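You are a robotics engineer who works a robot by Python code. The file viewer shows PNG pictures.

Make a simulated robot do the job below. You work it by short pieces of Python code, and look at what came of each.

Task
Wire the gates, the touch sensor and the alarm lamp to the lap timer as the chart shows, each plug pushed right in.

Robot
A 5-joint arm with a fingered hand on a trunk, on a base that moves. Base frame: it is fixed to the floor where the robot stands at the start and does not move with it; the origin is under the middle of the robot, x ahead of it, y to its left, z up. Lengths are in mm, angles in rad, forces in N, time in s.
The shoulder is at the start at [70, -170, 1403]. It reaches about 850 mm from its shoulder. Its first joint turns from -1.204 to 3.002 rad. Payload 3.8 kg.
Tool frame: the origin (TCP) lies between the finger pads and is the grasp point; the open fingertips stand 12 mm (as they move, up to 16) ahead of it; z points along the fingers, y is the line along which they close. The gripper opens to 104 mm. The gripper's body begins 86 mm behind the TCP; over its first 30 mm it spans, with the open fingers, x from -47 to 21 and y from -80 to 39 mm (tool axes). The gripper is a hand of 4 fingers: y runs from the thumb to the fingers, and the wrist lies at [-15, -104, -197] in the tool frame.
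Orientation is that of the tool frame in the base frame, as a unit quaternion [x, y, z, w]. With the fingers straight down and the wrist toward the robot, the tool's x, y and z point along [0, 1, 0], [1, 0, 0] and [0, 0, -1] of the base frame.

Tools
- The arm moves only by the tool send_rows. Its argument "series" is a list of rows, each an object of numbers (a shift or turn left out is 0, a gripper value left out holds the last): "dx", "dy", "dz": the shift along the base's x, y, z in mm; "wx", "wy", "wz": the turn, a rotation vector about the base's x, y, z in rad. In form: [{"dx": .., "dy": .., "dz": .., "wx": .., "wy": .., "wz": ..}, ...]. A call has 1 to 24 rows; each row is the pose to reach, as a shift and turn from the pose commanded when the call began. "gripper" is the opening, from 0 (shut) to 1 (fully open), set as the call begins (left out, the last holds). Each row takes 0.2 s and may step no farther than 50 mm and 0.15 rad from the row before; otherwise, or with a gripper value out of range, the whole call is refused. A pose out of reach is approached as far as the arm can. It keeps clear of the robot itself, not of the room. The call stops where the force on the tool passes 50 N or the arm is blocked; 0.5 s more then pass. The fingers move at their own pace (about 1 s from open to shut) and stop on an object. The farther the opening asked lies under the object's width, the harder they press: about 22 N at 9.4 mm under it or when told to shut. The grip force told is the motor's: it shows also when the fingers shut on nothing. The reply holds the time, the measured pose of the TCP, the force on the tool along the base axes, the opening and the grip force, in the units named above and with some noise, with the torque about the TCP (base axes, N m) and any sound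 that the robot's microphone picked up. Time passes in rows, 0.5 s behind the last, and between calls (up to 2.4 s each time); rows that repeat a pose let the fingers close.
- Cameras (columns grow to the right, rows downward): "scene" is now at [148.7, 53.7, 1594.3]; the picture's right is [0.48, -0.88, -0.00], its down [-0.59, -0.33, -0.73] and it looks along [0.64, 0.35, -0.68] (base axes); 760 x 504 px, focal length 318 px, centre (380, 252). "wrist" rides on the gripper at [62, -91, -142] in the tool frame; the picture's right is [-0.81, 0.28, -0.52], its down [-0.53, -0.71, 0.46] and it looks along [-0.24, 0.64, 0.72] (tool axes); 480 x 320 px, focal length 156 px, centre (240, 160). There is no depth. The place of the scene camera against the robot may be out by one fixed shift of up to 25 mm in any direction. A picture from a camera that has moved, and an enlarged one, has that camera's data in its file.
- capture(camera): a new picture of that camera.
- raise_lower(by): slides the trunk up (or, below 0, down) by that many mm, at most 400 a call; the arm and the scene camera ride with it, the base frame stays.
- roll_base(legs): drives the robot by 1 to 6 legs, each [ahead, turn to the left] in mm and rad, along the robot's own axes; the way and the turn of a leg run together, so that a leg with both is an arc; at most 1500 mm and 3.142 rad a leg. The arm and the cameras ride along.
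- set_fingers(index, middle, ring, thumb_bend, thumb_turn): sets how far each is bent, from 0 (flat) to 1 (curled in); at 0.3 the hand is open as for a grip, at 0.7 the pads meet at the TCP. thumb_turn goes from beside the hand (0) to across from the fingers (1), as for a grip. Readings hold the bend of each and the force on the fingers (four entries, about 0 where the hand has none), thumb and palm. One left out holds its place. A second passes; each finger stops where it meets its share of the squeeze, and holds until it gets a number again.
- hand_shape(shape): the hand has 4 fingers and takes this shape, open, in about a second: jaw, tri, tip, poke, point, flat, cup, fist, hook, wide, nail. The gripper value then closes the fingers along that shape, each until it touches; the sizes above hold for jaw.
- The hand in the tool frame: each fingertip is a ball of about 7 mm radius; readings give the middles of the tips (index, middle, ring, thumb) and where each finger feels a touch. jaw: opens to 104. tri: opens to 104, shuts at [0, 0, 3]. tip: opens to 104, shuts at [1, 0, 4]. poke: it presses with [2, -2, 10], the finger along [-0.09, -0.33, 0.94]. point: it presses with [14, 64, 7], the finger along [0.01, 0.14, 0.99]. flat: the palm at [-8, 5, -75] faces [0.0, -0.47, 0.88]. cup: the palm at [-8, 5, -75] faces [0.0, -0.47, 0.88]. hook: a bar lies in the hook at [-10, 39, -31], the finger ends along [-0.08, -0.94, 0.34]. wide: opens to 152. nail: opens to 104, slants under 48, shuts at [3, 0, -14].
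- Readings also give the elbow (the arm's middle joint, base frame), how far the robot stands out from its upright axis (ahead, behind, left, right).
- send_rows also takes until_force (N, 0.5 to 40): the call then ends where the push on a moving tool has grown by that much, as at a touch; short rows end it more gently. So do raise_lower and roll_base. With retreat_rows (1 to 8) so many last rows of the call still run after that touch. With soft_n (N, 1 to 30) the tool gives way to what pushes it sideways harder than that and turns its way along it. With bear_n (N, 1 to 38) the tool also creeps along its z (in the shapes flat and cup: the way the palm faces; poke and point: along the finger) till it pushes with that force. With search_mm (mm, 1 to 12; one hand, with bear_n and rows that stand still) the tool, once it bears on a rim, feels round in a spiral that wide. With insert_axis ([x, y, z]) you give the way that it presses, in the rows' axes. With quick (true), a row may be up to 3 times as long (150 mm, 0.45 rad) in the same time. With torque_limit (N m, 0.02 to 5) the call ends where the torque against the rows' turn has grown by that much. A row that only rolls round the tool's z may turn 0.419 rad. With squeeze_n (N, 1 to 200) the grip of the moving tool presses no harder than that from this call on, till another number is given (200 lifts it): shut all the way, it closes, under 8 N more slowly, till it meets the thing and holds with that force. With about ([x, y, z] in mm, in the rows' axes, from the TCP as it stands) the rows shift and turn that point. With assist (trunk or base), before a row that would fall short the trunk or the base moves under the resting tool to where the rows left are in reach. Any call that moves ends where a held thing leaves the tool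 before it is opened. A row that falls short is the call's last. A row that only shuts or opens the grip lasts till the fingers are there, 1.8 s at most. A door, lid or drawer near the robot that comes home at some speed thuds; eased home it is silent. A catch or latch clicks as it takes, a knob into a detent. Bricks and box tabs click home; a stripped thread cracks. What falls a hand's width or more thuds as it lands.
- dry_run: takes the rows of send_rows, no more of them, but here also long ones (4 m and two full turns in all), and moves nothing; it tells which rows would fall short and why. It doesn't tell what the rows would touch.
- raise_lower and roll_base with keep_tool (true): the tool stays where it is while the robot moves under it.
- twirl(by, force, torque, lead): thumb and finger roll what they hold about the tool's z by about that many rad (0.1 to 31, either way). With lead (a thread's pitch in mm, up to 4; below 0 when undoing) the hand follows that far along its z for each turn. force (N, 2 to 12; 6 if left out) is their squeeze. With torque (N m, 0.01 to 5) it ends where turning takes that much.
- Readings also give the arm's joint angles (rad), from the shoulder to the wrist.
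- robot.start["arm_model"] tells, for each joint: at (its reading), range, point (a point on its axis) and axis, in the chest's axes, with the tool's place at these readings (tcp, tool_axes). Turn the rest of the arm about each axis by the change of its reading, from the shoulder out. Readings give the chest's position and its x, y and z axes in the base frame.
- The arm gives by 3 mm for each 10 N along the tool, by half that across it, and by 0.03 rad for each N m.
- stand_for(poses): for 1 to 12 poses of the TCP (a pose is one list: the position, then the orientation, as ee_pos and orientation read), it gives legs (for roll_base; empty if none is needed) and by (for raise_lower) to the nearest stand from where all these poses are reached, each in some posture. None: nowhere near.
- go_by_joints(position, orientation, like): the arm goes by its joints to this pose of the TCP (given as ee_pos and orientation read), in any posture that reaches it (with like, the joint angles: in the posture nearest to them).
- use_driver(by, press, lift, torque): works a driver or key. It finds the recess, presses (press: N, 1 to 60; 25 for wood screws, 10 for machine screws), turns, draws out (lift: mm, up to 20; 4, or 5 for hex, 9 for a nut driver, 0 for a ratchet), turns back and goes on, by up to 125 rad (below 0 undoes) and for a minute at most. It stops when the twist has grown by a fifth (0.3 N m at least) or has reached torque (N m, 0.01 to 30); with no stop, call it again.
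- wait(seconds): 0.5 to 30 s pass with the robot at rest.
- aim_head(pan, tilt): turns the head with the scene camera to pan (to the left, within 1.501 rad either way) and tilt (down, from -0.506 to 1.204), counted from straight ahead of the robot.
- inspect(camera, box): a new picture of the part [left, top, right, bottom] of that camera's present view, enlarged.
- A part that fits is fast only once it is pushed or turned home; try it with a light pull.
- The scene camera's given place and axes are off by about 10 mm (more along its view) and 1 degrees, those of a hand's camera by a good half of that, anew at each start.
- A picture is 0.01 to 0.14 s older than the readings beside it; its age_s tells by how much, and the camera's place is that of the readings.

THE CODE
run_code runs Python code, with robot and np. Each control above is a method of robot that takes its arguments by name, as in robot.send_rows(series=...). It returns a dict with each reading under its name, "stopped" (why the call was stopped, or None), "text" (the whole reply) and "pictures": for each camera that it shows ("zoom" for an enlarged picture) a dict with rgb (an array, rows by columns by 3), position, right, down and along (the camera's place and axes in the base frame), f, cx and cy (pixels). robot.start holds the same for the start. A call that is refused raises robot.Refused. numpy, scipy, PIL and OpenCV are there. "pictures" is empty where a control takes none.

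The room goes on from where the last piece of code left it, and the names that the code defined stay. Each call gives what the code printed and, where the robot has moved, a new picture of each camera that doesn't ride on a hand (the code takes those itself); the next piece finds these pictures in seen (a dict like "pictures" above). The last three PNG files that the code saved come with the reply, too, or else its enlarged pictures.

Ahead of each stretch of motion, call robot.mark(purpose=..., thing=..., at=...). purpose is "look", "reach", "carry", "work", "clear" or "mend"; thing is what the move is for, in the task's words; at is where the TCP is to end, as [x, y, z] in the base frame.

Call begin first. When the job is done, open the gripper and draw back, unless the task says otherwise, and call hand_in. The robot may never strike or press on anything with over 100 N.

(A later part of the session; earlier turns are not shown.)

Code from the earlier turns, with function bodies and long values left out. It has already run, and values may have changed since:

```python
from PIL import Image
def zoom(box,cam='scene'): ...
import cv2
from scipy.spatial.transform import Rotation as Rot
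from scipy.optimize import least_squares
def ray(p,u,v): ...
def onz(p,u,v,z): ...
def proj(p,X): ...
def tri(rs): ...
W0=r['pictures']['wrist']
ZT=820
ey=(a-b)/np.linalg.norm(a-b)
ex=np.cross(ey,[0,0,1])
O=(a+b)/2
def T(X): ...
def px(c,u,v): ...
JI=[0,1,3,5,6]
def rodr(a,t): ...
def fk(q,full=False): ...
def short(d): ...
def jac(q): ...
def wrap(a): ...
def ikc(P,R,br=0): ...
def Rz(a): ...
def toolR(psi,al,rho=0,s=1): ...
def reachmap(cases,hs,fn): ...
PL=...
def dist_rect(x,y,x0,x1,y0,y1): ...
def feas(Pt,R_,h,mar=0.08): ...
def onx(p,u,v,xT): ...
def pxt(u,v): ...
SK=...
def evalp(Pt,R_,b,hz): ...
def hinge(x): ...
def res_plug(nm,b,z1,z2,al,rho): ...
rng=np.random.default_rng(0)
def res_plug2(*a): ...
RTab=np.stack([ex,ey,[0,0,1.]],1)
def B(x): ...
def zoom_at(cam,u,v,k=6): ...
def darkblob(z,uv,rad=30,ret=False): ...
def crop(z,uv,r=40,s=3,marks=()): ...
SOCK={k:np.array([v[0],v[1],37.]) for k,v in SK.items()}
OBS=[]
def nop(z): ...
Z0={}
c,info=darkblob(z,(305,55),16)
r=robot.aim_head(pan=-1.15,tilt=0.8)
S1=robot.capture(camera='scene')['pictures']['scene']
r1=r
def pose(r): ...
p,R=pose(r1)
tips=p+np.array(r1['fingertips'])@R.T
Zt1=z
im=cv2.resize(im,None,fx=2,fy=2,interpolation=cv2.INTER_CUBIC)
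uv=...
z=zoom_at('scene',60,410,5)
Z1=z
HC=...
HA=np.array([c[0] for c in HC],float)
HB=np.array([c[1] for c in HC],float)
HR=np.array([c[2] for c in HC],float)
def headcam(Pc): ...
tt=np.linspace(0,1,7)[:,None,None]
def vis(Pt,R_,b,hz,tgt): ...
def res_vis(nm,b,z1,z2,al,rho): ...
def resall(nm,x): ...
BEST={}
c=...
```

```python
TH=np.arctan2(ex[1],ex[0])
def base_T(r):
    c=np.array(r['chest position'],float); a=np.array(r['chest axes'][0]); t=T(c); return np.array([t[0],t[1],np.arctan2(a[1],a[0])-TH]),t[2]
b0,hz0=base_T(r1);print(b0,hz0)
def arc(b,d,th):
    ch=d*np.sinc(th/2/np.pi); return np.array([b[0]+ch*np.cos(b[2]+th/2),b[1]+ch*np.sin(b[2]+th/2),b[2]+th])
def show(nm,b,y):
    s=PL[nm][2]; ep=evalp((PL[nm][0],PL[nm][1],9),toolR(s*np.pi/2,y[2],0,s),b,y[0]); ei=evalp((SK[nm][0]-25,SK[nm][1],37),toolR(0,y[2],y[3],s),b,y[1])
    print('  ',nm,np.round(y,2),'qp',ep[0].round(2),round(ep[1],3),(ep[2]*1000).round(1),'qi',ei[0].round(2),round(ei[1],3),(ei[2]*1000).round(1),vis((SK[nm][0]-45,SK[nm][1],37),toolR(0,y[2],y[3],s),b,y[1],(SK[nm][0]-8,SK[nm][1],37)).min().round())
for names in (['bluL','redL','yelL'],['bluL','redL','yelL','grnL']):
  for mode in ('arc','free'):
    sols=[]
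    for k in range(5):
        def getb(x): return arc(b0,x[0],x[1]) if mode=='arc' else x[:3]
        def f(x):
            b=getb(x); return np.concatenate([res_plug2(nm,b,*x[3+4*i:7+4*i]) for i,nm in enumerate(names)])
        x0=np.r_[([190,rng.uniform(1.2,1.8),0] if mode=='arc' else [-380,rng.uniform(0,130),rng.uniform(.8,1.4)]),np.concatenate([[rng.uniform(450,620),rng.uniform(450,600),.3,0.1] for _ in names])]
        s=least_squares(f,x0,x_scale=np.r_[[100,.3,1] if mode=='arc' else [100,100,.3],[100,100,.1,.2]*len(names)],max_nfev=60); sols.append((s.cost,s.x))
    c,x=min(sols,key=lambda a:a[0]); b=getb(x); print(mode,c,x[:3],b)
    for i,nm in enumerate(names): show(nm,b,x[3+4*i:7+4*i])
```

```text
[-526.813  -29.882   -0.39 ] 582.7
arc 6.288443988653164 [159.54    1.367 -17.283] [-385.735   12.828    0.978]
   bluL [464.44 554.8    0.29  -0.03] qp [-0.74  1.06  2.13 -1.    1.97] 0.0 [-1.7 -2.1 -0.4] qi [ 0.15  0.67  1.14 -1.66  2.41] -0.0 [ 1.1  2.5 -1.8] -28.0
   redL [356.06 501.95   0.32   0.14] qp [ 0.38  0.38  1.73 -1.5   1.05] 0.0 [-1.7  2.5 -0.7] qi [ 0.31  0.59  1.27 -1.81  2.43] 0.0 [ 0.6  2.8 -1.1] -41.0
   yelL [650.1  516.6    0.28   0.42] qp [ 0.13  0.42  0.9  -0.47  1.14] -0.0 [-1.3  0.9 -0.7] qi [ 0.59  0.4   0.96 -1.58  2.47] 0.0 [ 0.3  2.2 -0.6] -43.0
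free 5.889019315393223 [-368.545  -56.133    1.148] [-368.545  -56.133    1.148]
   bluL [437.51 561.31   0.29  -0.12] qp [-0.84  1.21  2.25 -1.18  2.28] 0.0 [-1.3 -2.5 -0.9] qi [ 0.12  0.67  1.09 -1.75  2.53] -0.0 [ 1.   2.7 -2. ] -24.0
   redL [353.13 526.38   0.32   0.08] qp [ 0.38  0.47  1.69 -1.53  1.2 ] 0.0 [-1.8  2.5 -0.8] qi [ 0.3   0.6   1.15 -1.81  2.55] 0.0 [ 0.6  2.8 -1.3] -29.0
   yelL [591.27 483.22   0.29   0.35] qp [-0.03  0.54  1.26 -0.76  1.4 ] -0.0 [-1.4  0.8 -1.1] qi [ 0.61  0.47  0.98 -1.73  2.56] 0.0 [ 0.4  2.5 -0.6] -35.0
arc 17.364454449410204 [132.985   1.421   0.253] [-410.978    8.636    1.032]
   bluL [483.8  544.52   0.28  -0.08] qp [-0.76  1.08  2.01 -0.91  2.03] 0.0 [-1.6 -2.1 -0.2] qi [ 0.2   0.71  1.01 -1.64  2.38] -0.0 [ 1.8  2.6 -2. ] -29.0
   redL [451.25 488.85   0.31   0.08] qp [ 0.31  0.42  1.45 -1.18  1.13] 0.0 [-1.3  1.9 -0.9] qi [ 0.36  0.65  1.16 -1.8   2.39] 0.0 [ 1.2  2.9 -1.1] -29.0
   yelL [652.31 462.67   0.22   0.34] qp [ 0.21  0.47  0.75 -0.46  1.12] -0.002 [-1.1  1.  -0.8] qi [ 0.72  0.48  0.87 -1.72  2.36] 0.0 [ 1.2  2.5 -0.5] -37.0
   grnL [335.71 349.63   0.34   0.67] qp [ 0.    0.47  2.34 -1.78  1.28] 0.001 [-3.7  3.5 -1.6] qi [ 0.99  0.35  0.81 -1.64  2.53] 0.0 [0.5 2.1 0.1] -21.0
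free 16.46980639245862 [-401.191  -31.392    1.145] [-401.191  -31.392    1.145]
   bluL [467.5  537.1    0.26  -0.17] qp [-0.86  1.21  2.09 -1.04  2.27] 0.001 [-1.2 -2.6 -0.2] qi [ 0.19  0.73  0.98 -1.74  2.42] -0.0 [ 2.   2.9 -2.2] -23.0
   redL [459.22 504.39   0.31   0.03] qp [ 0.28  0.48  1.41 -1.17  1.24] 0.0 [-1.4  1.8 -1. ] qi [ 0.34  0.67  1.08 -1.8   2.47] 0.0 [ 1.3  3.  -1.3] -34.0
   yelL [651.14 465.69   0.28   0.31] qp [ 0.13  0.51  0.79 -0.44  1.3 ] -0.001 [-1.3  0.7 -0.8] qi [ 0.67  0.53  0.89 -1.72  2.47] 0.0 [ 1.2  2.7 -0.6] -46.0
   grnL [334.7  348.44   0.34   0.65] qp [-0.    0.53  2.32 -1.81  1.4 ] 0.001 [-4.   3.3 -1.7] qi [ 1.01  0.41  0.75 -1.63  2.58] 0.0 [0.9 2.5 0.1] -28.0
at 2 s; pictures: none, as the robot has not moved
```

```python
from scipy.ndimage import map_coordinates
DIM={'red':dict(L=31,W=16,r=2.2,Lp=14,rp=1.75,Lr=13),'grn':dict(L=31,W=16,r=2.2,Lp=14,rp=1.75,Lr=13),'blu':dict(L=31,W=16,r=2.2,Lp=9.5,rp=2.75,Lr=13),'yel':dict(L=29,W=14,r=2.2,Lp=30,rp=3.17,Lr=12)}
def colim(rgb,col):
    f=cv2.GaussianBlur(rgb.astype(np.float32),(0,0),0.7);R_,G_,B_=f[...,0],f[...,1],f[...,2];s=R_+G_+B_+30
    return {'red':(R_-G_)/s*1.0,'grn':(G_-R_)/s*1.4,'blu':(B_-R_)/s*1.1,'yel':((R_+G_)/2-B_)/s*1.3}[col]
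SG=np.array([[i,j,k] for i in(0,1) for j in(-1,1) for k in(-1,1)],float)
def parts(P,Rm,d):
    r=d['r'];h=d['W']/2-r
    c=np.stack([-r-SG[:,0]*(d['L']-2*r),SG[:,1]*h,SG[:,2]*h],1)
    body=(P+c@Rm.T,np.full(8,r))
    rel=(P+np.array([[-d['L']-1.5,0,0],[-d['L']-d['Lr']+2.6,0,0]])@Rm.T,np.array([4.2,2.8]))
    pin=(P+np.array([[0,0,0],[d['Lp']-d['rp'],0,0]])@Rm.T,np.array([d['rp']]*2))
    return body,rel,pin
def circ(z,part):
    X_,r=part; dep=(X_-z['position'])@z['along']; uv=proj(z,X_)
    return uv,r*z['f']/dep
def support(z,part,n):
    X_,r=part; q=X_-z['position']; dep=q@z['along']; uv=proj(z,X_)
    o=(uv-[z['cx'],z['cy']])/z['f']
    return ((n@uv.T)+r*z['f']/dep*np.sqrt(1+(n@o.T)**2)).max(1)
ANG=np.linspace(0,2*np.pi,72,endpoint=False);UN=np.stack([np.cos(ANG),np.sin(ANG)],1)
def hull(z,part):
    uv,r=circ(z,part); o=(uv-[z['cx'],z['cy']])/z['f']; pts=[]
    for u,rr,oo in zip(uv,r,o):
        A=np.eye(2)+np.outer(oo,oo)/(1+np.sqrt(1+oo@oo)); pts.append(u+rr*UN@A)
    return cv2.convexHull(np.vstack(pts).astype(np.float32))[:,0]
def samples(H,step=2.5):
    H2=np.vstack([H,H[:1]]);seg=np.diff(H2,axis=0);ln=np.linalg.norm(seg,axis=1);cs=np.r_[0,np.cumsum(ln)]
    s=np.arange(0,cs[-1],step);i=np.searchsorted(cs,s,'right')-1;t=seg[i]/ln[i,None];p=H2[i]+t*(s-cs[i])[:,None];n=np.stack([t[:,1],-t[:,0]],1)
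    n*=np.sign(((p-H.mean(0))*n).sum(1))[:,None];return p,n
def edges(z,P,Rm,d,col,rng_,mask=None):
    ci=colim(z['rgb'],col);ps=parts(P,Rm,d);Hs=[hull(z,p) for p in ps];out=[]
    for k in (0,1):
        p,n=samples(Hs[k]);keep=np.array([all(cv2.pointPolygonTest(Hs[j],(float(a[0]),float(a[1])),True)<-2.5 for j in range(3) if j!=k) for a in p])
        if k==1:
            uv,_=circ(z,ps[1]);ax=(uv[1]-uv[0])/np.linalg.norm(uv[1]-uv[0]);keep&=abs(n@ax)<0.3
        if mask is not None: keep&=mask(p)
        p,n=p[keep],n[keep]
        if len(p)==0: continue
        s=np.arange(-rng_,rng_+.01,0.25);q=p[:,None]+n[:,None]*s[None,:,None]-0.5
        pr=map_coordinates(ci,[q[...,1],q[...,0]],order=1,mode='nearest');g=pr[:,:-8]-pr[:,8:];j=g.argmax(1);gm=g.max(1)
        ok=(gm>0.06)&(j>0)&(j<g.shape[1]-1);out.append((k,(p+n*s[j+4][:,None])[ok],n[ok]))
    return out
def fitplug(views,model,x0,col,rngs=(14,8,5,4),prior=None,masks=None,xs=None):
    """model(x,i)->(P,Rm,d) for view i"""
    x=np.array(x0,float)
    for rg in rngs:
        E=[edges(z,*model(x,i),col,rg,None if masks is None else masks[i]) for i,z in enumerate(views)]
        def f(x):
            o=[]
            for i,z in enumerate(views):
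                ps=parts(*model(x,i))
                for k,m,n in E[i]: o.append(((m*n).sum(1)-support(z,ps[k],n))*(1 if k==0 else 0.7))
            if prior is not None: o.append(prior(x))
            return np.concatenate(o)
        s=least_squares(f,x,loss='cauchy',f_scale=max(rg/6,0.7),x_scale='jac');x=s.x
    return x,float(np.median(abs(s.fun))),len(s.fun)
def overlay(z,P,Rm,d,r=100,s=3,extra=()):
    c=proj(z,P-Rm[:,0]*(d['L']+d['Lr']-d['Lp'])/2);im=crop(z,c,r,s)
    for p in parts(P,Rm,d):
        H=(hull(z,p)-c+r)*s-.5
        for a in samples(H,6)[0]: cv2.circle(im,(int(round(a[0])),int(round(a[1]))),1,(255,0,255),-1)
    for e in extra:
        a=(proj(z,e)-c+r)*s;cv2.drawMarker(im,(int(a[0]),int(a[1])),(0,255,255),cv2.MARKER_CROSS,13,1)
    return im
def grid(ims,n,fn):
    while len(ims)%n: ims=ims+[np.zeros_like(ims[0])]
    Image.fromarray(np.vstack([np.hstack(ims[i:i+n]) for i in range(0,len(ims),n)])).save(fn)
ims=[];PF={}
for k,v in PL.items():
    col=k[:3];d0=DIM[col]
    def model(x,i): return B([x[0],x[1],x[4]/2]),RTab@Rz(x[2]),dict(d0,L=x[3],W=x[4],r=x[5])
    x,m,n=fitplug([Z0[k]],model,[v[0],v[1]+v[2]*d0['L']/2,v[2]*np.pi/2,d0['L'],d0['W'],2.2],col,prior=lambda x:np.array([(x[5]-2.2)*1]))
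    print(k,x,m,n);PF[k]=x;ims.append(overlay(Z0[k],*model(x,0),r=90,s=3)[130:-130])
grid(ims,2,'a.png')
```

```text
redL [223.533 336.479   1.559  28.465  12.87    2.365] 0.1712706477853203 68
yelL [248.158 177.114   1.59   28.621  13.139   2.507] 0.18529156289355342 65
bluL [136.416  73.363   1.568  28.827  -2.073   2.808] 0.23604454220468937 74
grnL [ 71.311 257.569   1.543  28.462  12.925   2.48 ] 0.2423867199258325 78
yelR [ 262.361 -421.285   -1.527   28.378   13.1      2.723] 0.22326636170436132 67
redR [ 218.343 -361.408   -1.57    28.078   12.85     2.408] 0.220115277692571 75
bluR [ 131.887 -428.457   -1.558   28.09    12.984    2.467] 0.19568613414642755 81
grnR [  58.37  -384.195   -1.587   28.399   -3.122    2.479] 0.24135779300353022 88
at 2 s; pictures: a.png
```

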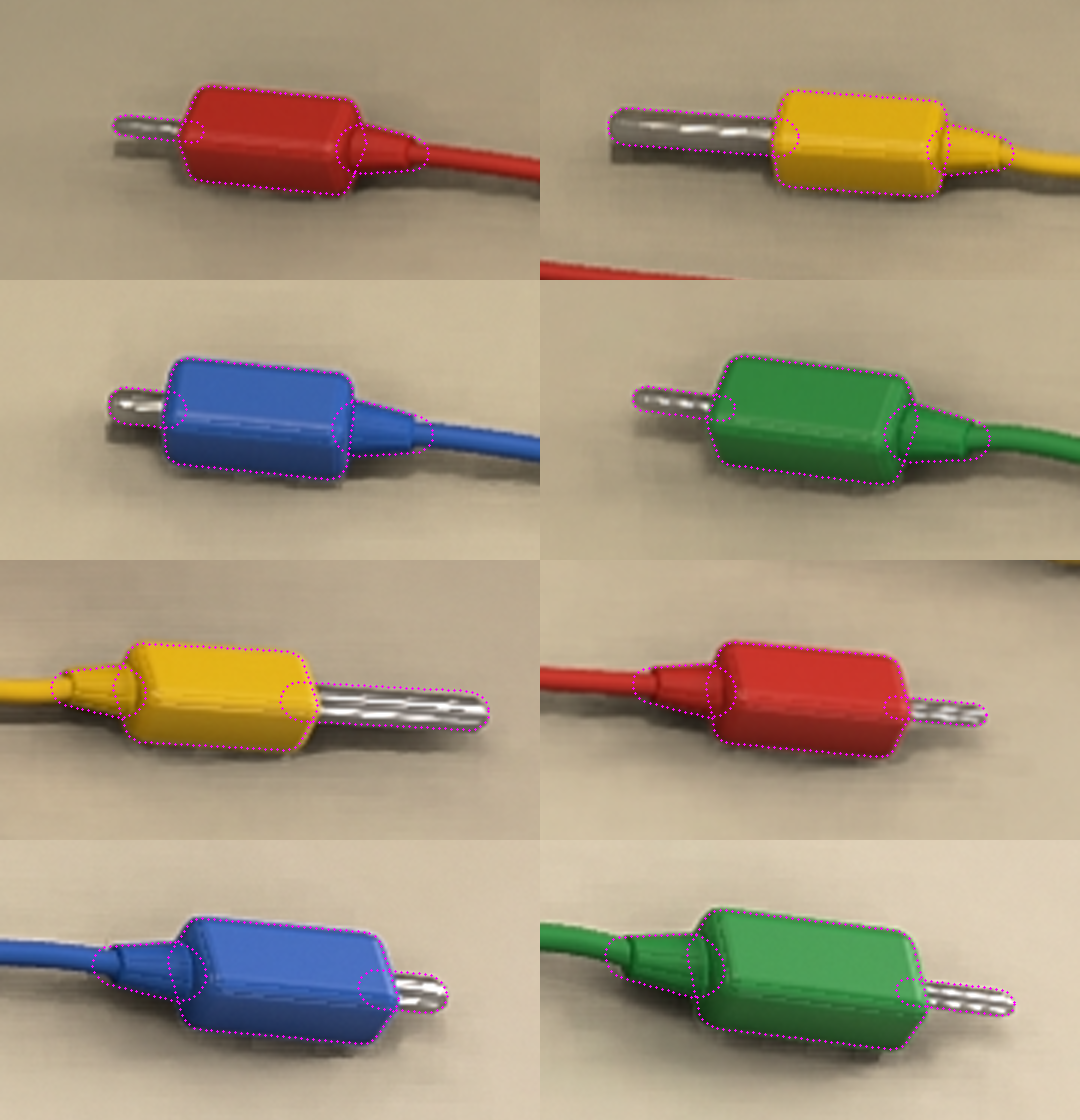

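```python
for c in DIM: DIM[c].update(L=28.2,W=13.0,r=2.5,Lr=12)
CAL=dict(s=np.zeros(9),w=np.zeros(6)); STAND={}
def Rcam(z):
    M=np.stack([z['right'],z['down'],z['along']],1).astype(float); U,_,V=np.linalg.svd(M); return U@V
def fix(z,cam,heading,cal=None,dv=None):
    cal=CAL if cal is None else cal; c=cal[cam[0]]; Rc=Rcam(z); pos=np.array(z['position'],float)+Rc@c[:3]
    if cam=='scene': pos=pos+Rz(heading)@c[6:9]
    Rn=Rc@Rot.from_rotvec(c[3:6]).as_matrix()
    if dv is not None: pos=pos+dv[:3]; Rn=Rot.from_rotvec(dv[3:]).as_matrix()@Rn
    return dict(z,position=pos,right=Rn[:,0],down=Rn[:,1],along=Rn[:,2])
VIEW={'s0':dict(h=0.,stand=0),'w0':dict(h=0.,stand=0),'s1':dict(h=0.,stand=0)}
LM={k:B(v) for k,v in SOCK.items()}
KNOWN=[]  # (view,cam,point,z,uv,sigma_mm)
def plug_on_table(z,col,P0,yaw0,zc,rngs=(14,8,5,4),mask=None):
    d=DIM[col]
    def model(x,i): Rm=Rz(x[2]); return np.array([x[0],x[1],zc])+Rm[:,0]*d['L']/2,Rm,d
    x,m,n=fitplug([z],model,[P0[0],P0[1],yaw0],col,rngs,masks=None if mask is None else [mask]); return np.array([x[0],x[1],zc]),x[2],m,n,model(x,0)
def colcentre(z,col,uv,rad=90):
    ci=colim(z['rgb'],col); m=(ci>{'red':.2,'grn':.1,'blu':.12,'yel':.3}[col]).astype(np.uint8)
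    if col=='red': m&=(colim(z['rgb'],'yel')<0.3)
    if col=='yel': m&=(colim(z['rgb'],'red')<0.2)
    dt=cv2.distanceTransform(np.pad(m,1),cv2.DIST_L2,5)[1:-1,1:-1]; yy,xx=np.indices(dt.shape); dt[np.hypot(xx-uv[0],yy-uv[1])>rad]=0
    k=dt>0.75*dt.max(); return np.array([xx[k].mean(),yy[k].mean()])+.5
PYAW={}
def obs_plug(vid,cam,z,k,ep=0,rad=70,rngs=(10,6,4,4)):
    nm=f'P{k}{ep}'; zf=fix(z,cam,VIEW[vid]['h']); col=k[:3]; zc=LM[nm][2]
    c=colcentre(zf,col,proj(zf,LM[nm]),rad); P,yaw,m,n,mod=plug_on_table(zf,col,onz(zf,*c,zc),PYAW[nm],zc,rngs)
    OBS.append((vid,cam,nm,nop(z),proj(zf,P))); print(vid,nm,T(P),'yaw',round(yaw-TH,3),round(m,2),n); return overlay(zf,*mod,r=90,s=2),yaw
ims=[]
for k,v in PL.items():
    LM[f'P{k}0']=B([v[0],v[1],6.5]);PYAW[f'P{k}0']=TH+v[2]*np.pi/2
    im,yaw=obs_plug('s0','scene',Z0[k],k);PYAW[f'P{k}0']=yaw
for k in ['yelR','redR','bluR','grnR']:
    z=zoom_at('scene',*proj(S1,LM[f'P{k}0'])); ims.append(obs_plug('s1','scene',z,k,rad=60)[0])
    z=zoom_at('wrist',*proj(W0,LM[f'P{k}0'])); ims.append(obs_plug('w0','wrist',z,k,rad=50)[0])
c,info=darkblob(Z1,(106,178),16); print(c,info); OBS.append(('s1','scene','redR',nop(Z1),c))
for t_,uv in zip(tips,[(574,428),(634,368),(680,294),(1125,622)]): KNOWN.append(('s1','scene',t_,nop(Zt1),np.array(uv)/2,1.2))
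grid(ims,4,'a.png')
zt=zoom_at('wrist',235,195,2.5); Zt0=zt; im=cv2.resize(zt['rgb'],None,fx=3,fy=3,interpolation=cv2.INTER_CUBIC); im=(255*(im/255.)**0.6).astype(np.uint8)
for t_ in tips:
    uv=proj(zt,t_)*3; cv2.circle(im,(int(uv[0]),int(uv[1])),int(3*7*zt['f']/((t_-zt['position'])@zt['along'])),(255,0,255),1)
Image.fromarray(im).save('b.png')
```

```text
s0 PredL0 [223.318 321.917   6.5  ] yaw 1.569 0.24 56
s0 PyelL0 [248.547 162.931   6.5  ] yaw 1.582 0.24 64
s0 PbluL0 [131.485  58.067   6.5  ] yaw 1.57 0.22 73
s0 PgrnL0 [ 70.891 243.339   6.5  ] yaw 1.553 0.26 76
s0 PyelR0 [ 261.79  -407.125    6.5  ] yaw -1.523 0.18 68
s0 PredR0 [ 218.307 -356.711    6.5  ] yaw -1.571 0.25 32
s0 PbluR0 [ 131.698 -414.394    6.5  ] yaw -1.558 0.21 77
s0 PgrnR0 [  54.195 -366.538    6.5  ] yaw -1.579 0.25 86
s1 PyelR0 [ 272.779 -414.056    6.5  ] yaw -1.549 0.43 110
w0 PyelR0 [ 270.664 -410.48     6.5  ] yaw -1.523 0.52 78
s1 PredR0 [ 228.134 -348.426    6.5  ] yaw -1.58 0.15 72
w0 PredR0 [ 227.397 -351.996    6.5  ] yaw 1.565 0.75 73
s1 PbluR0 [ 140.876 -421.466    6.5  ] yaw -1.553 0.13 107
w0 PbluR0 [ 143.577 -419.078    6.5  ] yaw -1.558 0.75 88
s1 PgrnR0 [  62.038 -372.874    6.5  ] yaw -1.577 0.22 115
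w0 PgrnR0 [  67.549 -371.669    6.5  ] yaw -1.579 1.0 84
[106.278 178.467] (np.int64(12), np.int64(11), np.float64(45.15320115341656), np.float64(138.05538560604805))
at 2 s; pictures: a.png, b.png
```

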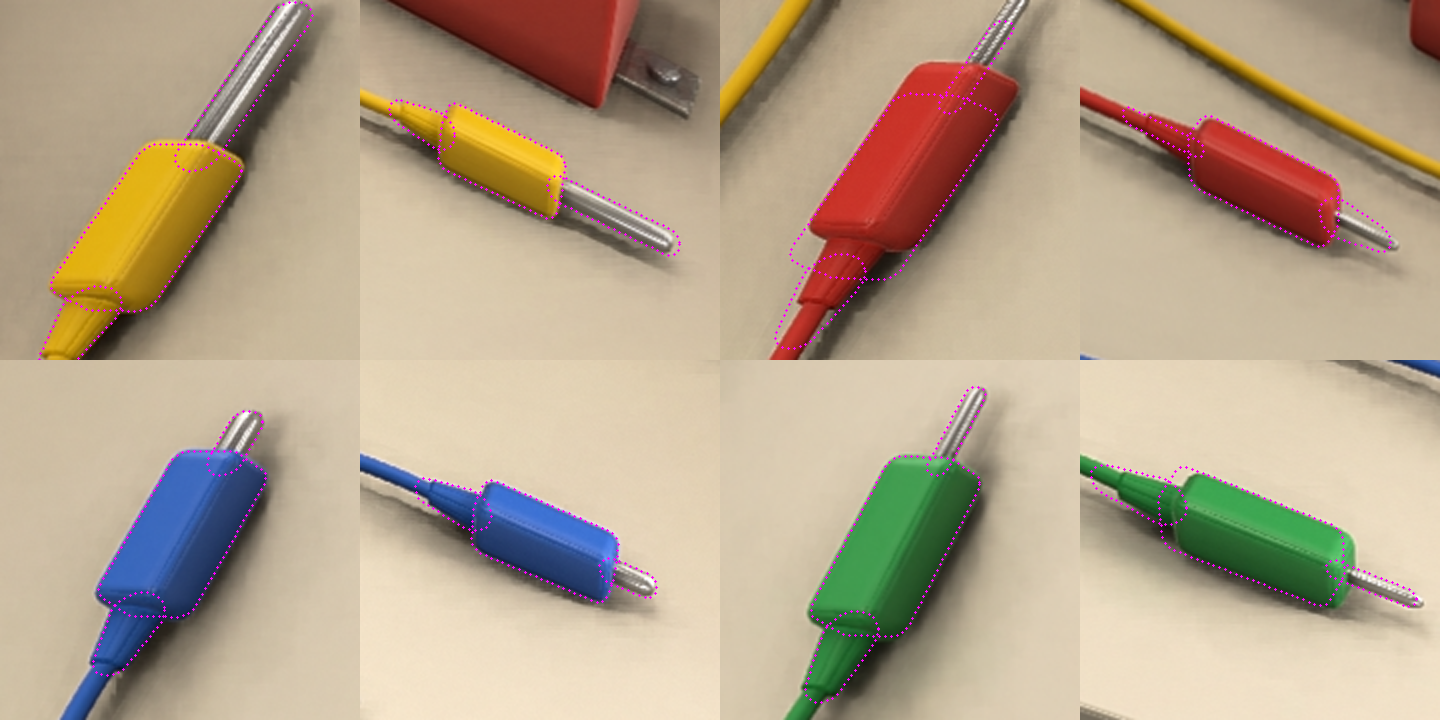

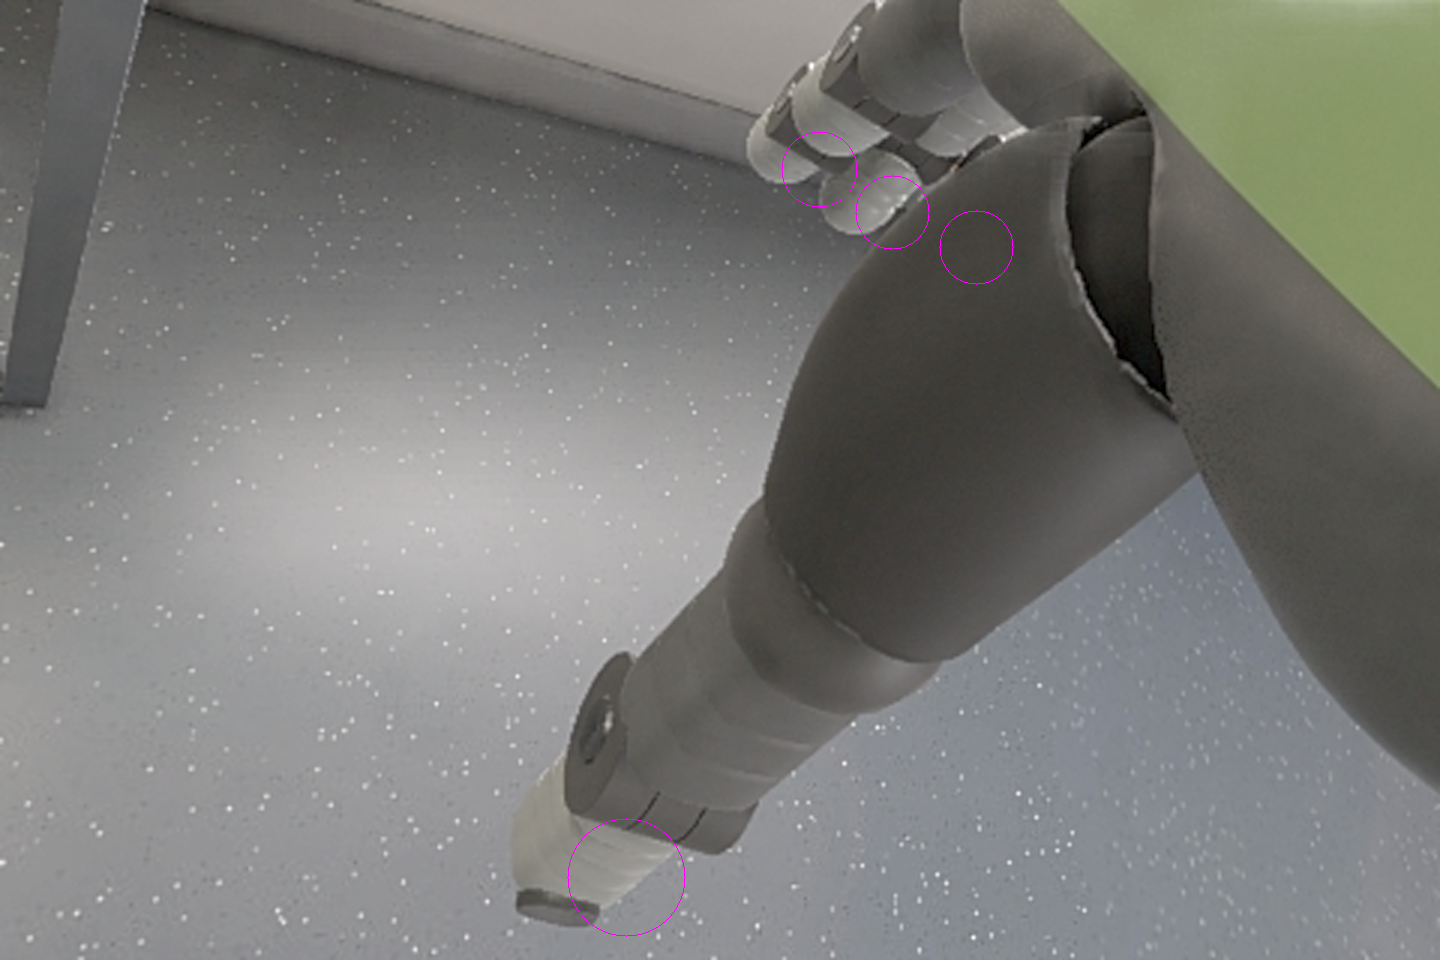

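```python
def colmask(rgb,col):
    h=cv2.cvtColor(cv2.GaussianBlur(np.ascontiguousarray(rgb),(0,0),1),cv2.COLOR_RGB2HSV).astype(int);H,S_=h[...,0],h[...,1]
    return ({'red':(H<9)|(H>170),'yel':(H>15)&(H<32),'grn':(H>50)&(H<85),'blu':(H>98)&(H<125)}[col]&(S_>(150 if col=='yel' else 95))).astype(np.uint8)
def colcentre(z,col,uv,rad=90):
    dt=cv2.distanceTransform(np.pad(colmask(z['rgb'],col),1),cv2.DIST_L2,5)[1:-1,1:-1]; yy,xx=np.indices(dt.shape); dt[np.hypot(xx-uv[0],yy-uv[1])>rad]=0
    k=dt>0.75*dt.max(); return np.array([xx[k].mean(),yy[k].mean()])+.5
def plug_on_table(z,col,P0,yaw0,zc,rngs=(14,8,5,4),mask=None,sz=8):
    d=DIM[col]
    def model(x,i): Rm=Rz(x[2]); return np.array([x[0],x[1],x[3]])+Rm[:,0]*d['L']/2,Rm,d
    x,m,n=fitplug([z],model,[P0[0],P0[1],yaw0,zc],col,rngs,masks=None if mask is None else [mask],prior=lambda x:np.array([(x[3]-zc)/sz]))
    return onz(z,*proj(z,x[[0,1,3]]),zc),x[2],m,n,model(x,0)
OBS=[o for o in OBS if not o[2].startswith('P')]
ims=[]
for k,v in PL.items():
    PYAW[f'P{k}0']=TH+v[2]*np.pi/2
    im,yaw=obs_plug('s0','scene',Z0[k],k);PYAW[f'P{k}0']=yaw
for k in ['yelR','redR','bluR','grnR']:
    z=zoom_at('scene',*proj(S1,LM[f'P{k}0'])); ims.append(obs_plug('s1','scene',z,k,rad=60)[0])
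    z=zoom_at('wrist',*proj(W0,LM[f'P{k}0'])); ims.append(obs_plug('w0','wrist',z,k,rad=50)[0])
for i,uv in [(0,(785,146)),(1,(857,197)),(3,(570,857))]: KNOWN.append(('w0','wrist',tips[i],nop(Zt0),np.array(uv)/3,1.0))
grid(ims,4,'a.png')
ZTAB=[820.,None]  # table height estimate, touch measurement
TOUCH=[]
def BA(verbose=True):
    global O,ex,ey,RTab,TH,ZT
    names=sorted({o[2] for o in OBS});ix={n:i for i,n in enumerate(names)};vids=sorted(VIEW);vx={v:i for i,v in enumerate(vids)};sts=sorted({v['stand'] for v in VIEW.values()});sx={s:i for i,s in enumerate(sts)}
    nl,nv,ns=len(names),len(vids),len(sts)
    x0=np.r_[CAL['s'],CAL['w'],ZT,np.concatenate([LM[n] for n in names]),np.zeros(6*nv),np.concatenate([STAND.get(s,np.zeros(3)) for s in sts])]
    al=[(o[0],o[1],o[3],o[4]) for o in OBS]+[(o[0],o[1],o[3],o[4]) for o in KNOWN]
    RC=np.array([Rcam(a[2]) for a in al]);PC=np.array([a[2]['position'] for a in al],float);isS=np.array([a[1]=='scene' for a in al]);RH=np.array([Rz(VIEW[a[0]]['h']) for a in al])
    DC=np.array([[(a[3][0]-a[2]['cx'])/a[2]['f'],(a[3][1]-a[2]['cy'])/a[2]['f'],1] for a in al]);DC/=np.linalg.norm(DC,axis=1)[:,None]
    vi=np.array([vx[a[0]] for a in al]);si=np.array([sx[VIEW[a[0]]['stand']] for a in al]);li=np.array([ix[o[2]] for o in OBS]);no=len(OBS)
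    KX=np.array([k[2] for k in KNOWN]);sig=np.r_[[0.25 if o[2] in SOCK else 0.4 for o in OBS],[k[5] for k in KNOWN]]
    isP=np.array([n.startswith('P') for n in names]);isK=np.array([n in SOCK for n in names]);ctr=B([0,0,0])
    def f(x,full=False):
        cs,cw,zt=x[:9],x[9:15],x[15];L=x[16:16+3*nl].reshape(-1,3);dv=x[16+3*nl:16+3*nl+6*nv].reshape(-1,6);st=x[16+3*nl+6*nv:].reshape(-1,3)
        c=np.where(isS[:,None],cs[:6],cw);pos=PC+np.einsum('nij,nj->ni',RC,c[:,:3])+isS[:,None]*(RH@cs[6:9])+dv[vi,:3]
        d=Rot.from_rotvec(dv[vi,3:]).apply(np.einsum('nij,nj->ni',RC,Rot.from_rotvec(c[:,3:6]).apply(DC)))
        Xl=L[li];s_=st[si[:no]];Xl=Xl+np.c_[s_[:,0]-s_[:,2]*(Xl[:,1]-ctr[1]),s_[:,1]+s_[:,2]*(Xl[:,0]-ctr[0]),0*s_[:,0]]
        e=np.cross(np.vstack([Xl,KX])-pos,d)
        if full: return np.linalg.norm(e,axis=1)
        K=L[isK]
        return np.r_[(e/sig[:,None]).ravel(),cs[:3]/[8,8,12],cs[3:6]/0.015,cs[6:]/12,cw[:3]/[5,5,7],cw[3:]/0.009,(dv[:,:3]/0.25).ravel(),(dv[:,3:]/0.0007).ravel(),(st/STSIG).ravel(),(L[isP,2]-zt-6.5)/0.3,(K[:,2]-K[:,2].mean())/0.1,(K[:,2].mean()-zt-37)/1.0,[(zt-t)/0.5 for t in TOUCH],plane(K)/0.15]
    def plane(K):
        q=K[:,:2]-K[:,:2].mean(0);A=np.polyfit(q@ey[:2],q@ex[:2],1);return q@ex[:2]-np.polyval(A,q@ey[:2])
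    s=least_squares(f,x0,x_scale='jac',loss='soft_l1',f_scale=2.5,max_nfev=25);x=s.x
    CAL['s'],CAL['w'],ZT=x[:9].copy(),x[9:15].copy(),x[15]
    for n in names: LM[n]=x[16+3*ix[n]:19+3*ix[n]].copy()
    for s_ in sts: STAND[s_]=x[16+3*nl+6*nv:].reshape(-1,3)[sx[s_]].copy()
    K=np.array([LM[n] for n in SOCK]);A=np.polyfit(K@ey,K@ex,1);TH=TH-np.arctan(A[0]);RTab=Rz(TH);ex,ey=RTab[:,0],RTab[:,1]
    O=K[[0,2,4,7]].mean(0)-321*ex;O[2]=ZT
    if verbose:
        C=np.linalg.pinv(s.jac.T@s.jac);sd=np.sqrt(np.diag(C));e=f(x,True)
        print('scene',CAL['s'][[0,1,2,6,7,8]],CAL['s'][3:6]*1000,'sd',sd[[0,1,2]]);print('wrist',CAL['w'][:3],CAL['w'][3:]*1000,'sd',sd[9:12],sd[12:15]*1000);print('ZT %.2f +- %.2f TH %.4f'%(ZT,sd[15],TH),'O',O,'rms',np.sqrt((e[:no]**2).mean()).round(2),'known',e[no:].round(1))
        print('worst',[(OBS[i][0],OBS[i][2],round(e[i],1)) for i in np.argsort(-e[:no])[:4]],'stands',{k:(v*[1,1,1000]).round(1).tolist() for k,v in STAND.items()})
        print({n:T(LM[n]).round(1).tolist() for n in SOCK})
STSIG=np.array([1.5,1.5,0.002])
BA()
```

```text
s0 PredL0 [223.323 322.275   6.5  ] yaw 1.567 0.25 65
s0 PyelL0 [248.475 162.934   6.5  ] yaw 1.599 0.22 65
s0 PbluL0 [131.49  58.06   6.5 ] yaw 1.57 0.24 74
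s0 PgrnL0 [ 70.906 243.348   6.5  ] yaw 1.549 0.23 77
s0 PyelR0 [ 261.781 -407.141    6.5  ] yaw -1.528 0.2 67
s0 PredR0 [ 218.283 -347.37     6.5  ] yaw -1.571 0.25 73
s0 PbluR0 [ 131.697 -414.414    6.5  ] yaw -1.556 0.21 78
s0 PgrnR0 [  54.169 -366.546    6.5  ] yaw -1.586 0.23 86
s1 PyelR0 [ 272.74  -414.369    6.5  ] yaw -1.528 0.26 115
w0 PyelR0 [ 270.581 -410.506    6.5  ] yaw -1.528 0.5 79
s1 PredR0 [ 228.102 -353.49     6.5  ] yaw -1.569 0.18 129
w0 PredR0 [ 227.402 -352.713    6.5  ] yaw -1.571 0.75 94
s1 PbluR0 [ 140.868 -421.362    6.5  ] yaw -1.557 0.19 107
w0 PbluR0 [ 143.574 -419.063    6.5  ] yaw -1.556 0.75 89
s1 PgrnR0 [  62.023 -372.742    6.5  ] yaw -1.585 0.17 118
w0 PgrnR0 [  67.345 -373.546    6.5  ] yaw -1.586 0.88 110
scene [-3.585 -2.021  4.934 12.844  2.483 -0.137] [ -3.292  -4.33  -14.664] sd [2.168 6.182 5.71 ]
wrist [6.39  2.701 1.244] [-3.303 -0.464 -2.71 ] sd [1.318 1.082 2.076] [3.933 5.92  5.306]
ZT 801.15 +- 6.37 TH 0.4092 O [500.543 236.575 801.154] rms 0.09 known [1.2 1.  0.9 0.8 0.7 0.5 0.2]
worst [('w0', 'PredR0', np.float64(0.2)), ('s0', 'PyelR0', np.float64(0.2)), ('w0', 'PyelR0', np.float64(0.2)), ('s0', 'PredR0', np.float64(0.1))] stands {0: [0.0, -0.0, -0.0]}
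{'redL': [321.0, 83.6, 38.6], 'yelL': [321.0, 239.1, 38.6], 'bluL': [321.0, -27.9, 38.6], 'grnL': [321.0, 398.4, 38.6], 'yelR': [321.0, -83.6, 38.6], 'redR': [321.0, -398.3, 38.6], 'bluR': [321.0, -239.0, 38.6], 'grnR': [321.0, 28.0, 38.6]}
at 2 s; pictures: a.png
```

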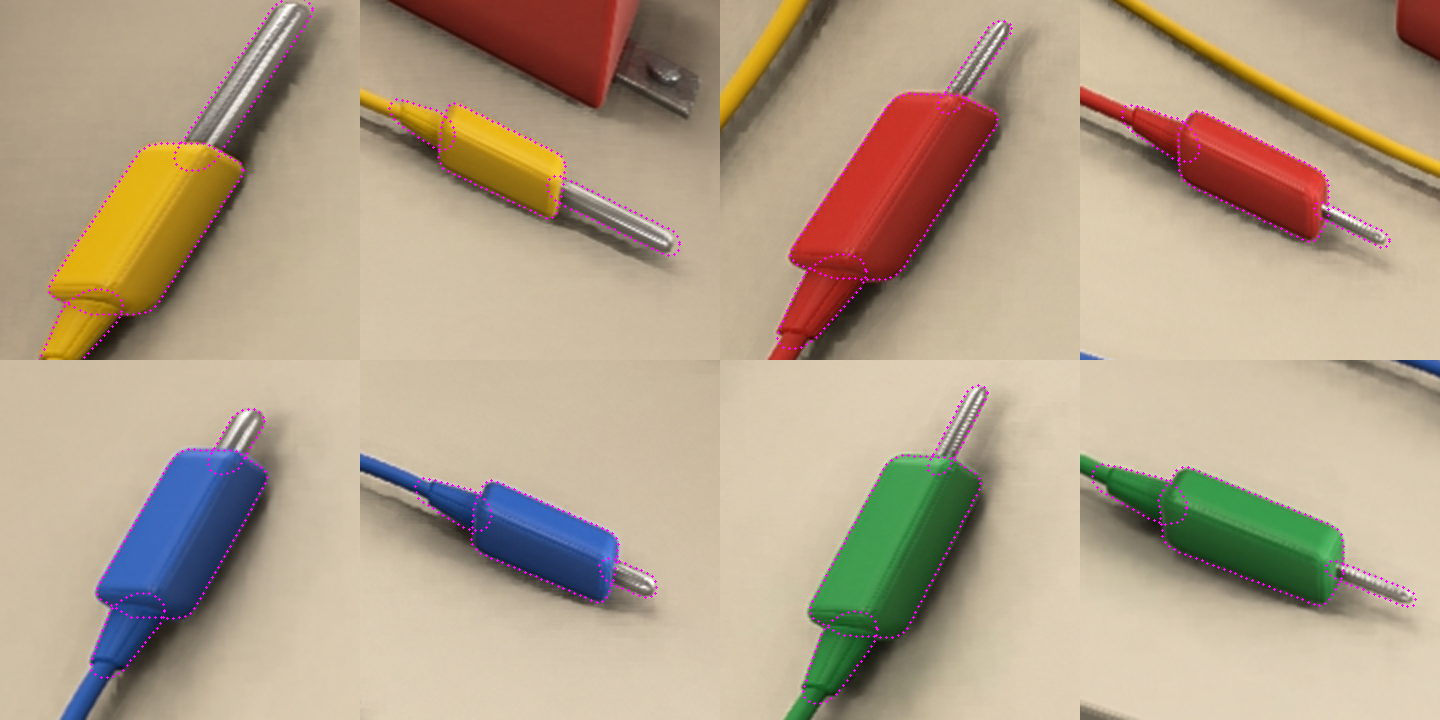

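```python
def upd():
    for k in PL:
        nm=max([n for n in LM if n.startswith('P'+k)]); t=T(LM[nm]); PL[k]=(t[0],t[1],PL[k][2]); t=T(LM[k]); SK[k]=(t[0],t[1])
upd(); print({k:np.round(v,1).tolist() for k,v in PL.items()})
b0,hz0=base_T(r1);print(b0,hz0)
names=['bluL','redL','yelL'];mode='arc'
def f(x):
    b=arc(b0,x[0],x[1]); return np.concatenate([res_plug2(nm,b,*x[2+4*i:6+4*i]) for i,nm in enumerate(names)]+[[(x[2]-x[3])/100,(x[6]-x[7])/100,(x[10]-x[11])/100]])
x0=np.r_[170,1.4,464,554,.29,0,400,500,.3,.14,640,516,.28,.4]
s=least_squares(f,x0,x_scale=np.r_[100,.3,[100,100,.1,.2]*3],max_nfev=80);x=s.x;b=arc(b0,x[0],x[1]);print(s.cost,x[:2],b)
for i,nm in enumerate(names): show(nm,b,x[2+4*i:6+4*i])
for u in np.linspace(0,1,6):
    bb=arc(b0,x[0]*u,x[1]*u); print(bb,np.r_[bb[:2],0]+Rz(bb[2])@np.array([454,-418,0]))
ARC1=x[:2].copy()
```

```text
{'redL': [222.6, 328.0, 1.0], 'yelL': [248.1, 166.2, 1.0], 'bluL': [129.1, 60.4, 1.0], 'grnL': [67.8, 249.2, 1.0], 'yelR': [261.8, -416.6, -1.0], 'redR': [217.5, -354.9, -1.0], 'bluR': [128.7, -423.1, -1.0], 'grnR': [49.6, -373.6, -1.0]}
[-554.737  -17.823   -0.409] 601.5464572758644
8.81668531864434 [188.536   1.358] [-386.68    28.682    0.949]
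   bluL [470.43 522.13   0.28  -0.06] qp [-0.73  1.03  2.11 -0.98  1.91] 0.0 [-1.8 -1.9 -0.4] qi [ 0.14  0.7   1.25 -1.76  2.37] -0.0 [ 1.2  2.8 -1.8] -28.0
   redL [366.26 492.88   0.34   0.15] qp [ 0.36  0.35  1.72 -1.45  1.05] 0.0 [-1.7  2.4 -0.7] qi [ 0.29  0.6   1.33 -1.81  2.43] 0.0 [ 0.5  2.9 -1.1] -41.0
   yelL [650.58 560.56   0.25   0.44] qp [ 0.13  0.42  0.91 -0.49  1.1 ] -0.001 [-1.2  1.  -0.7] qi [ 0.62  0.37  0.77 -1.41  2.43] 0.0 [ 0.5  2.1 -0.9] -39.0
[-554.737  -17.823   -0.409] [-304.538 -581.952    0.   ]
[-518.541  -27.972   -0.138] [-126.139 -504.272    0.   ]
[-480.95   -28.037    0.134] [  24.872 -381.568    0.   ]
[-444.72   -18.011    0.406] [ 137.417 -222.843    0.   ]
[-412.509    1.369    0.677] [203.243 -39.738   0.   ]
[-386.68    28.682    0.949] [217.518 154.315   0.   ]
at 2 s; pictures: none, as the robot has not moved
```

```python
def rep(r):
    p,R=pose(r); b,hz=base_T(r)
    print('t',r['t'],'stop',r['stopped'],'| T',T(p).round(1),'F',(RTab.T@np.array(r['wrist_force'])).round(1),'w',r['width'],'gf',r['grip_force'],'q',np.array(r['joint angles'])[JI],'base',b.round(3),'hz %.1f'%hz)
    ex_=[l for l in r['text'].split('\n') if not any(l.startswith(k) for k in ('t:','ee_pos','orientation','wrist_','width','grip_force','shape','bend','finger forces','fingertips','joint angles','elbow','trunk travel','robot x','stands out','chest','head pan'))]
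    if ex_: print('   ',ex_)
    global LAST; LAST=r; return r
robot.mark(purpose='reach',thing='blue lead, left plug',at=B([217,154,227]).tolist())
r=rep(robot.roll_base(legs=[[188.5,1.36]])); print(r['robot x, y, heading'],r['chest position'],r['stands out'])
W2=robot.capture(camera='wrist')['pictures']['wrist']; Image.fromarray(W2['rgb']).resize((960,640)).save('a.png')
```

```text
t 6.0 stop None | T [226.6 146.1 226.8] F [-0.4  0.7 -0.4] w 103.5 gf 0.0 q [-0.927  1.988  1.859 -0.288  1.988] base [-379.124   28.203    0.935] hz 602.0
[140.9, 114.6, 1.342] [141.5, 111.6, 1403.2] [529.0, 272.0, 309.0, 553.0]
at 6 s; pictures: scene, a.png
```

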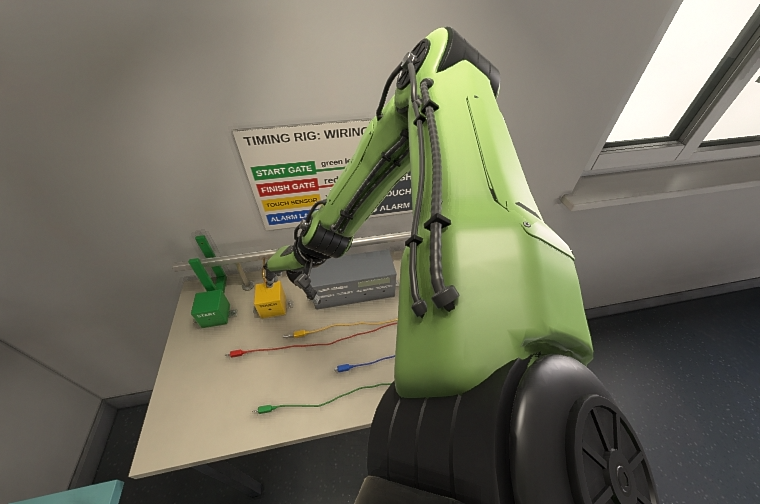

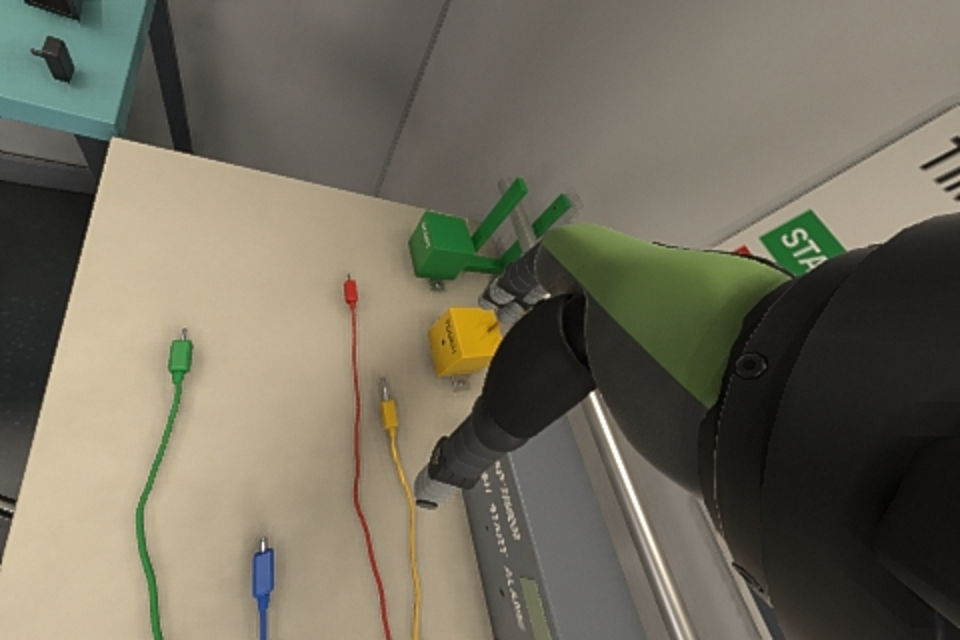

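```python
NV=[2];CURST=[1];EP={k:0 for k in PL}
def now(cam):
    r=robot.capture(camera=cam); return r['pictures'][cam],r
def head_h(): a=LAST['chest axes'][0]; return np.arctan2(a[1],a[0])
def toS(X):
    s=STAND.get(CURST[0],np.zeros(3));c=B([0,0,0]);return X+np.array([s[0]-s[2]*(X[1]-c[1]),s[1]+s[2]*(X[0]-c[0]),0])
def sockfit(z,X,col_r,rad=14):
    """centre of the dark hole"""
    return darkblob(z,proj(z,X),rad)
def look(cam,socks=(),plugs=(),rad=14,prad=60,k=6):
    vid=f'{cam[0]}{NV[0]}';NV[0]+=1;h=head_h();VIEW[vid]=dict(h=h,stand=CURST[0]);full,_=now(cam);ff=fix(full,cam,h);ims=[]
    for n in socks:
        X=toS(LM[n]);z=zoom_at(cam,*proj(ff,X),k);zf=fix(z,cam,h);u=proj(zf,X);c,info=darkblob(zf,u,rad)
        OBS.append((vid,cam,n,nop(z),c));print(vid,n,'off px',(c-u).round(1),np.round(info).tolist());im=crop(z,c,45,4,marks=[c]);cv2.putText(im,vid+n,(4,16),0,.6,(255,255,255),1);ims.append(im)
    for n in plugs:
        nm=f'P{n}{EP[n]}';z=zoom_at(cam,*proj(ff,toS(LM[nm])),k);im,yaw=obs_plug(vid,cam,z,n,EP[n],prad);PYAW[nm]=yaw;ims.append(im)
    return ims
def drop(vid,*names):
    global OBS; OBS=[o for o in OBS if not(o[0]==vid and (o[2] in names or not names))]
def obs_plug(vid,cam,z,k,ep=0,rad=70,rngs=(12,6,4,4)):
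    nm=f'P{k}{ep}'; zf=fix(z,cam,VIEW[vid]['h']); col=k[:3]; zc=LM[nm][2]
    c=colcentre(zf,col,proj(zf,LM[nm]),rad); P,yaw,m,n,mod=plug_on_table(zf,col,onz(zf,*c,zc),PYAW[nm],zc,rngs)
    OBS.append((vid,cam,nm,nop(z),proj(zf,P))); print(vid,nm,T(P).round(1),'yaw',round(yaw-TH,3),round(m,2),n)
    rr=int(max(60,34*zf['f']/np.linalg.norm(P-zf['position'])));return cv2.resize(overlay(zf,*mod,r=rr,s=2),(360,360),interpolation=cv2.INTER_AREA),yaw
ims=look('scene',['grnL','yelL','redL','grnR','bluL','yelR'],['redL','yelL','bluL','grnL'],rad=20)+look('wrist',['yelL','grnR','bluL'],['redL','yelL','bluL','grnL'],rad=20)
grid(ims,5,'a.png')
```

```text
s2 grnL off px [ 2.9 -8.2] [40.0, 26.0, 91.0, 90.0]
s2 yelL off px [ -3.  -14.3] [20.0, 12.0, 39.0, 158.0]
s2 redL off px [  2.2 -19.1] [6.0, 2.0, 84.0, 86.0]
s2 grnR off px [-2.  -8.4] [19.0, 16.0, 84.0, 85.0]
s2 bluL off px [ -5.2 -19.5] [2.0, 1.0, 84.0, 86.0]
s2 yelR off px [-16.6 -18.8] [8.0, 4.0, 86.0, 87.0]
s2 PredL0 [216.2 343.    6.5] yaw 1.558 0.22 88
s2 PyelL0 [241.7 181.2   6.5] yaw 1.587 0.18 80
s2 PbluL0 [122.7  75.5   6.5] yaw 1.573 0.22 85
s2 PgrnL0 [ 61.3 264.2   6.5] yaw 1.54 0.24 97
w3 yelL off px [ 4.1 -5. ] [8.0, 18.0, 48.0, 169.0]
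w3 grnR off px [  4.9 -12.2] [6.0, 13.0, 56.0, 96.0]
w3 bluL off px [  5.5 -13.2] [11.0, 15.0, 53.0, 90.0]
w3 PredL0 [225.5 329.9   6.5] yaw 1.57 0.22 75
w3 PyelL0 [251.3 168.7   6.5] yaw 1.589 0.18 95
w3 PbluL0 [133.   62.6   6.5] yaw 1.575 0.31 156
w3 PgrnL0 [ 71.4 251.2   6.5] yaw 1.544 0.27 118
at 6 s; pictures: a.png
```

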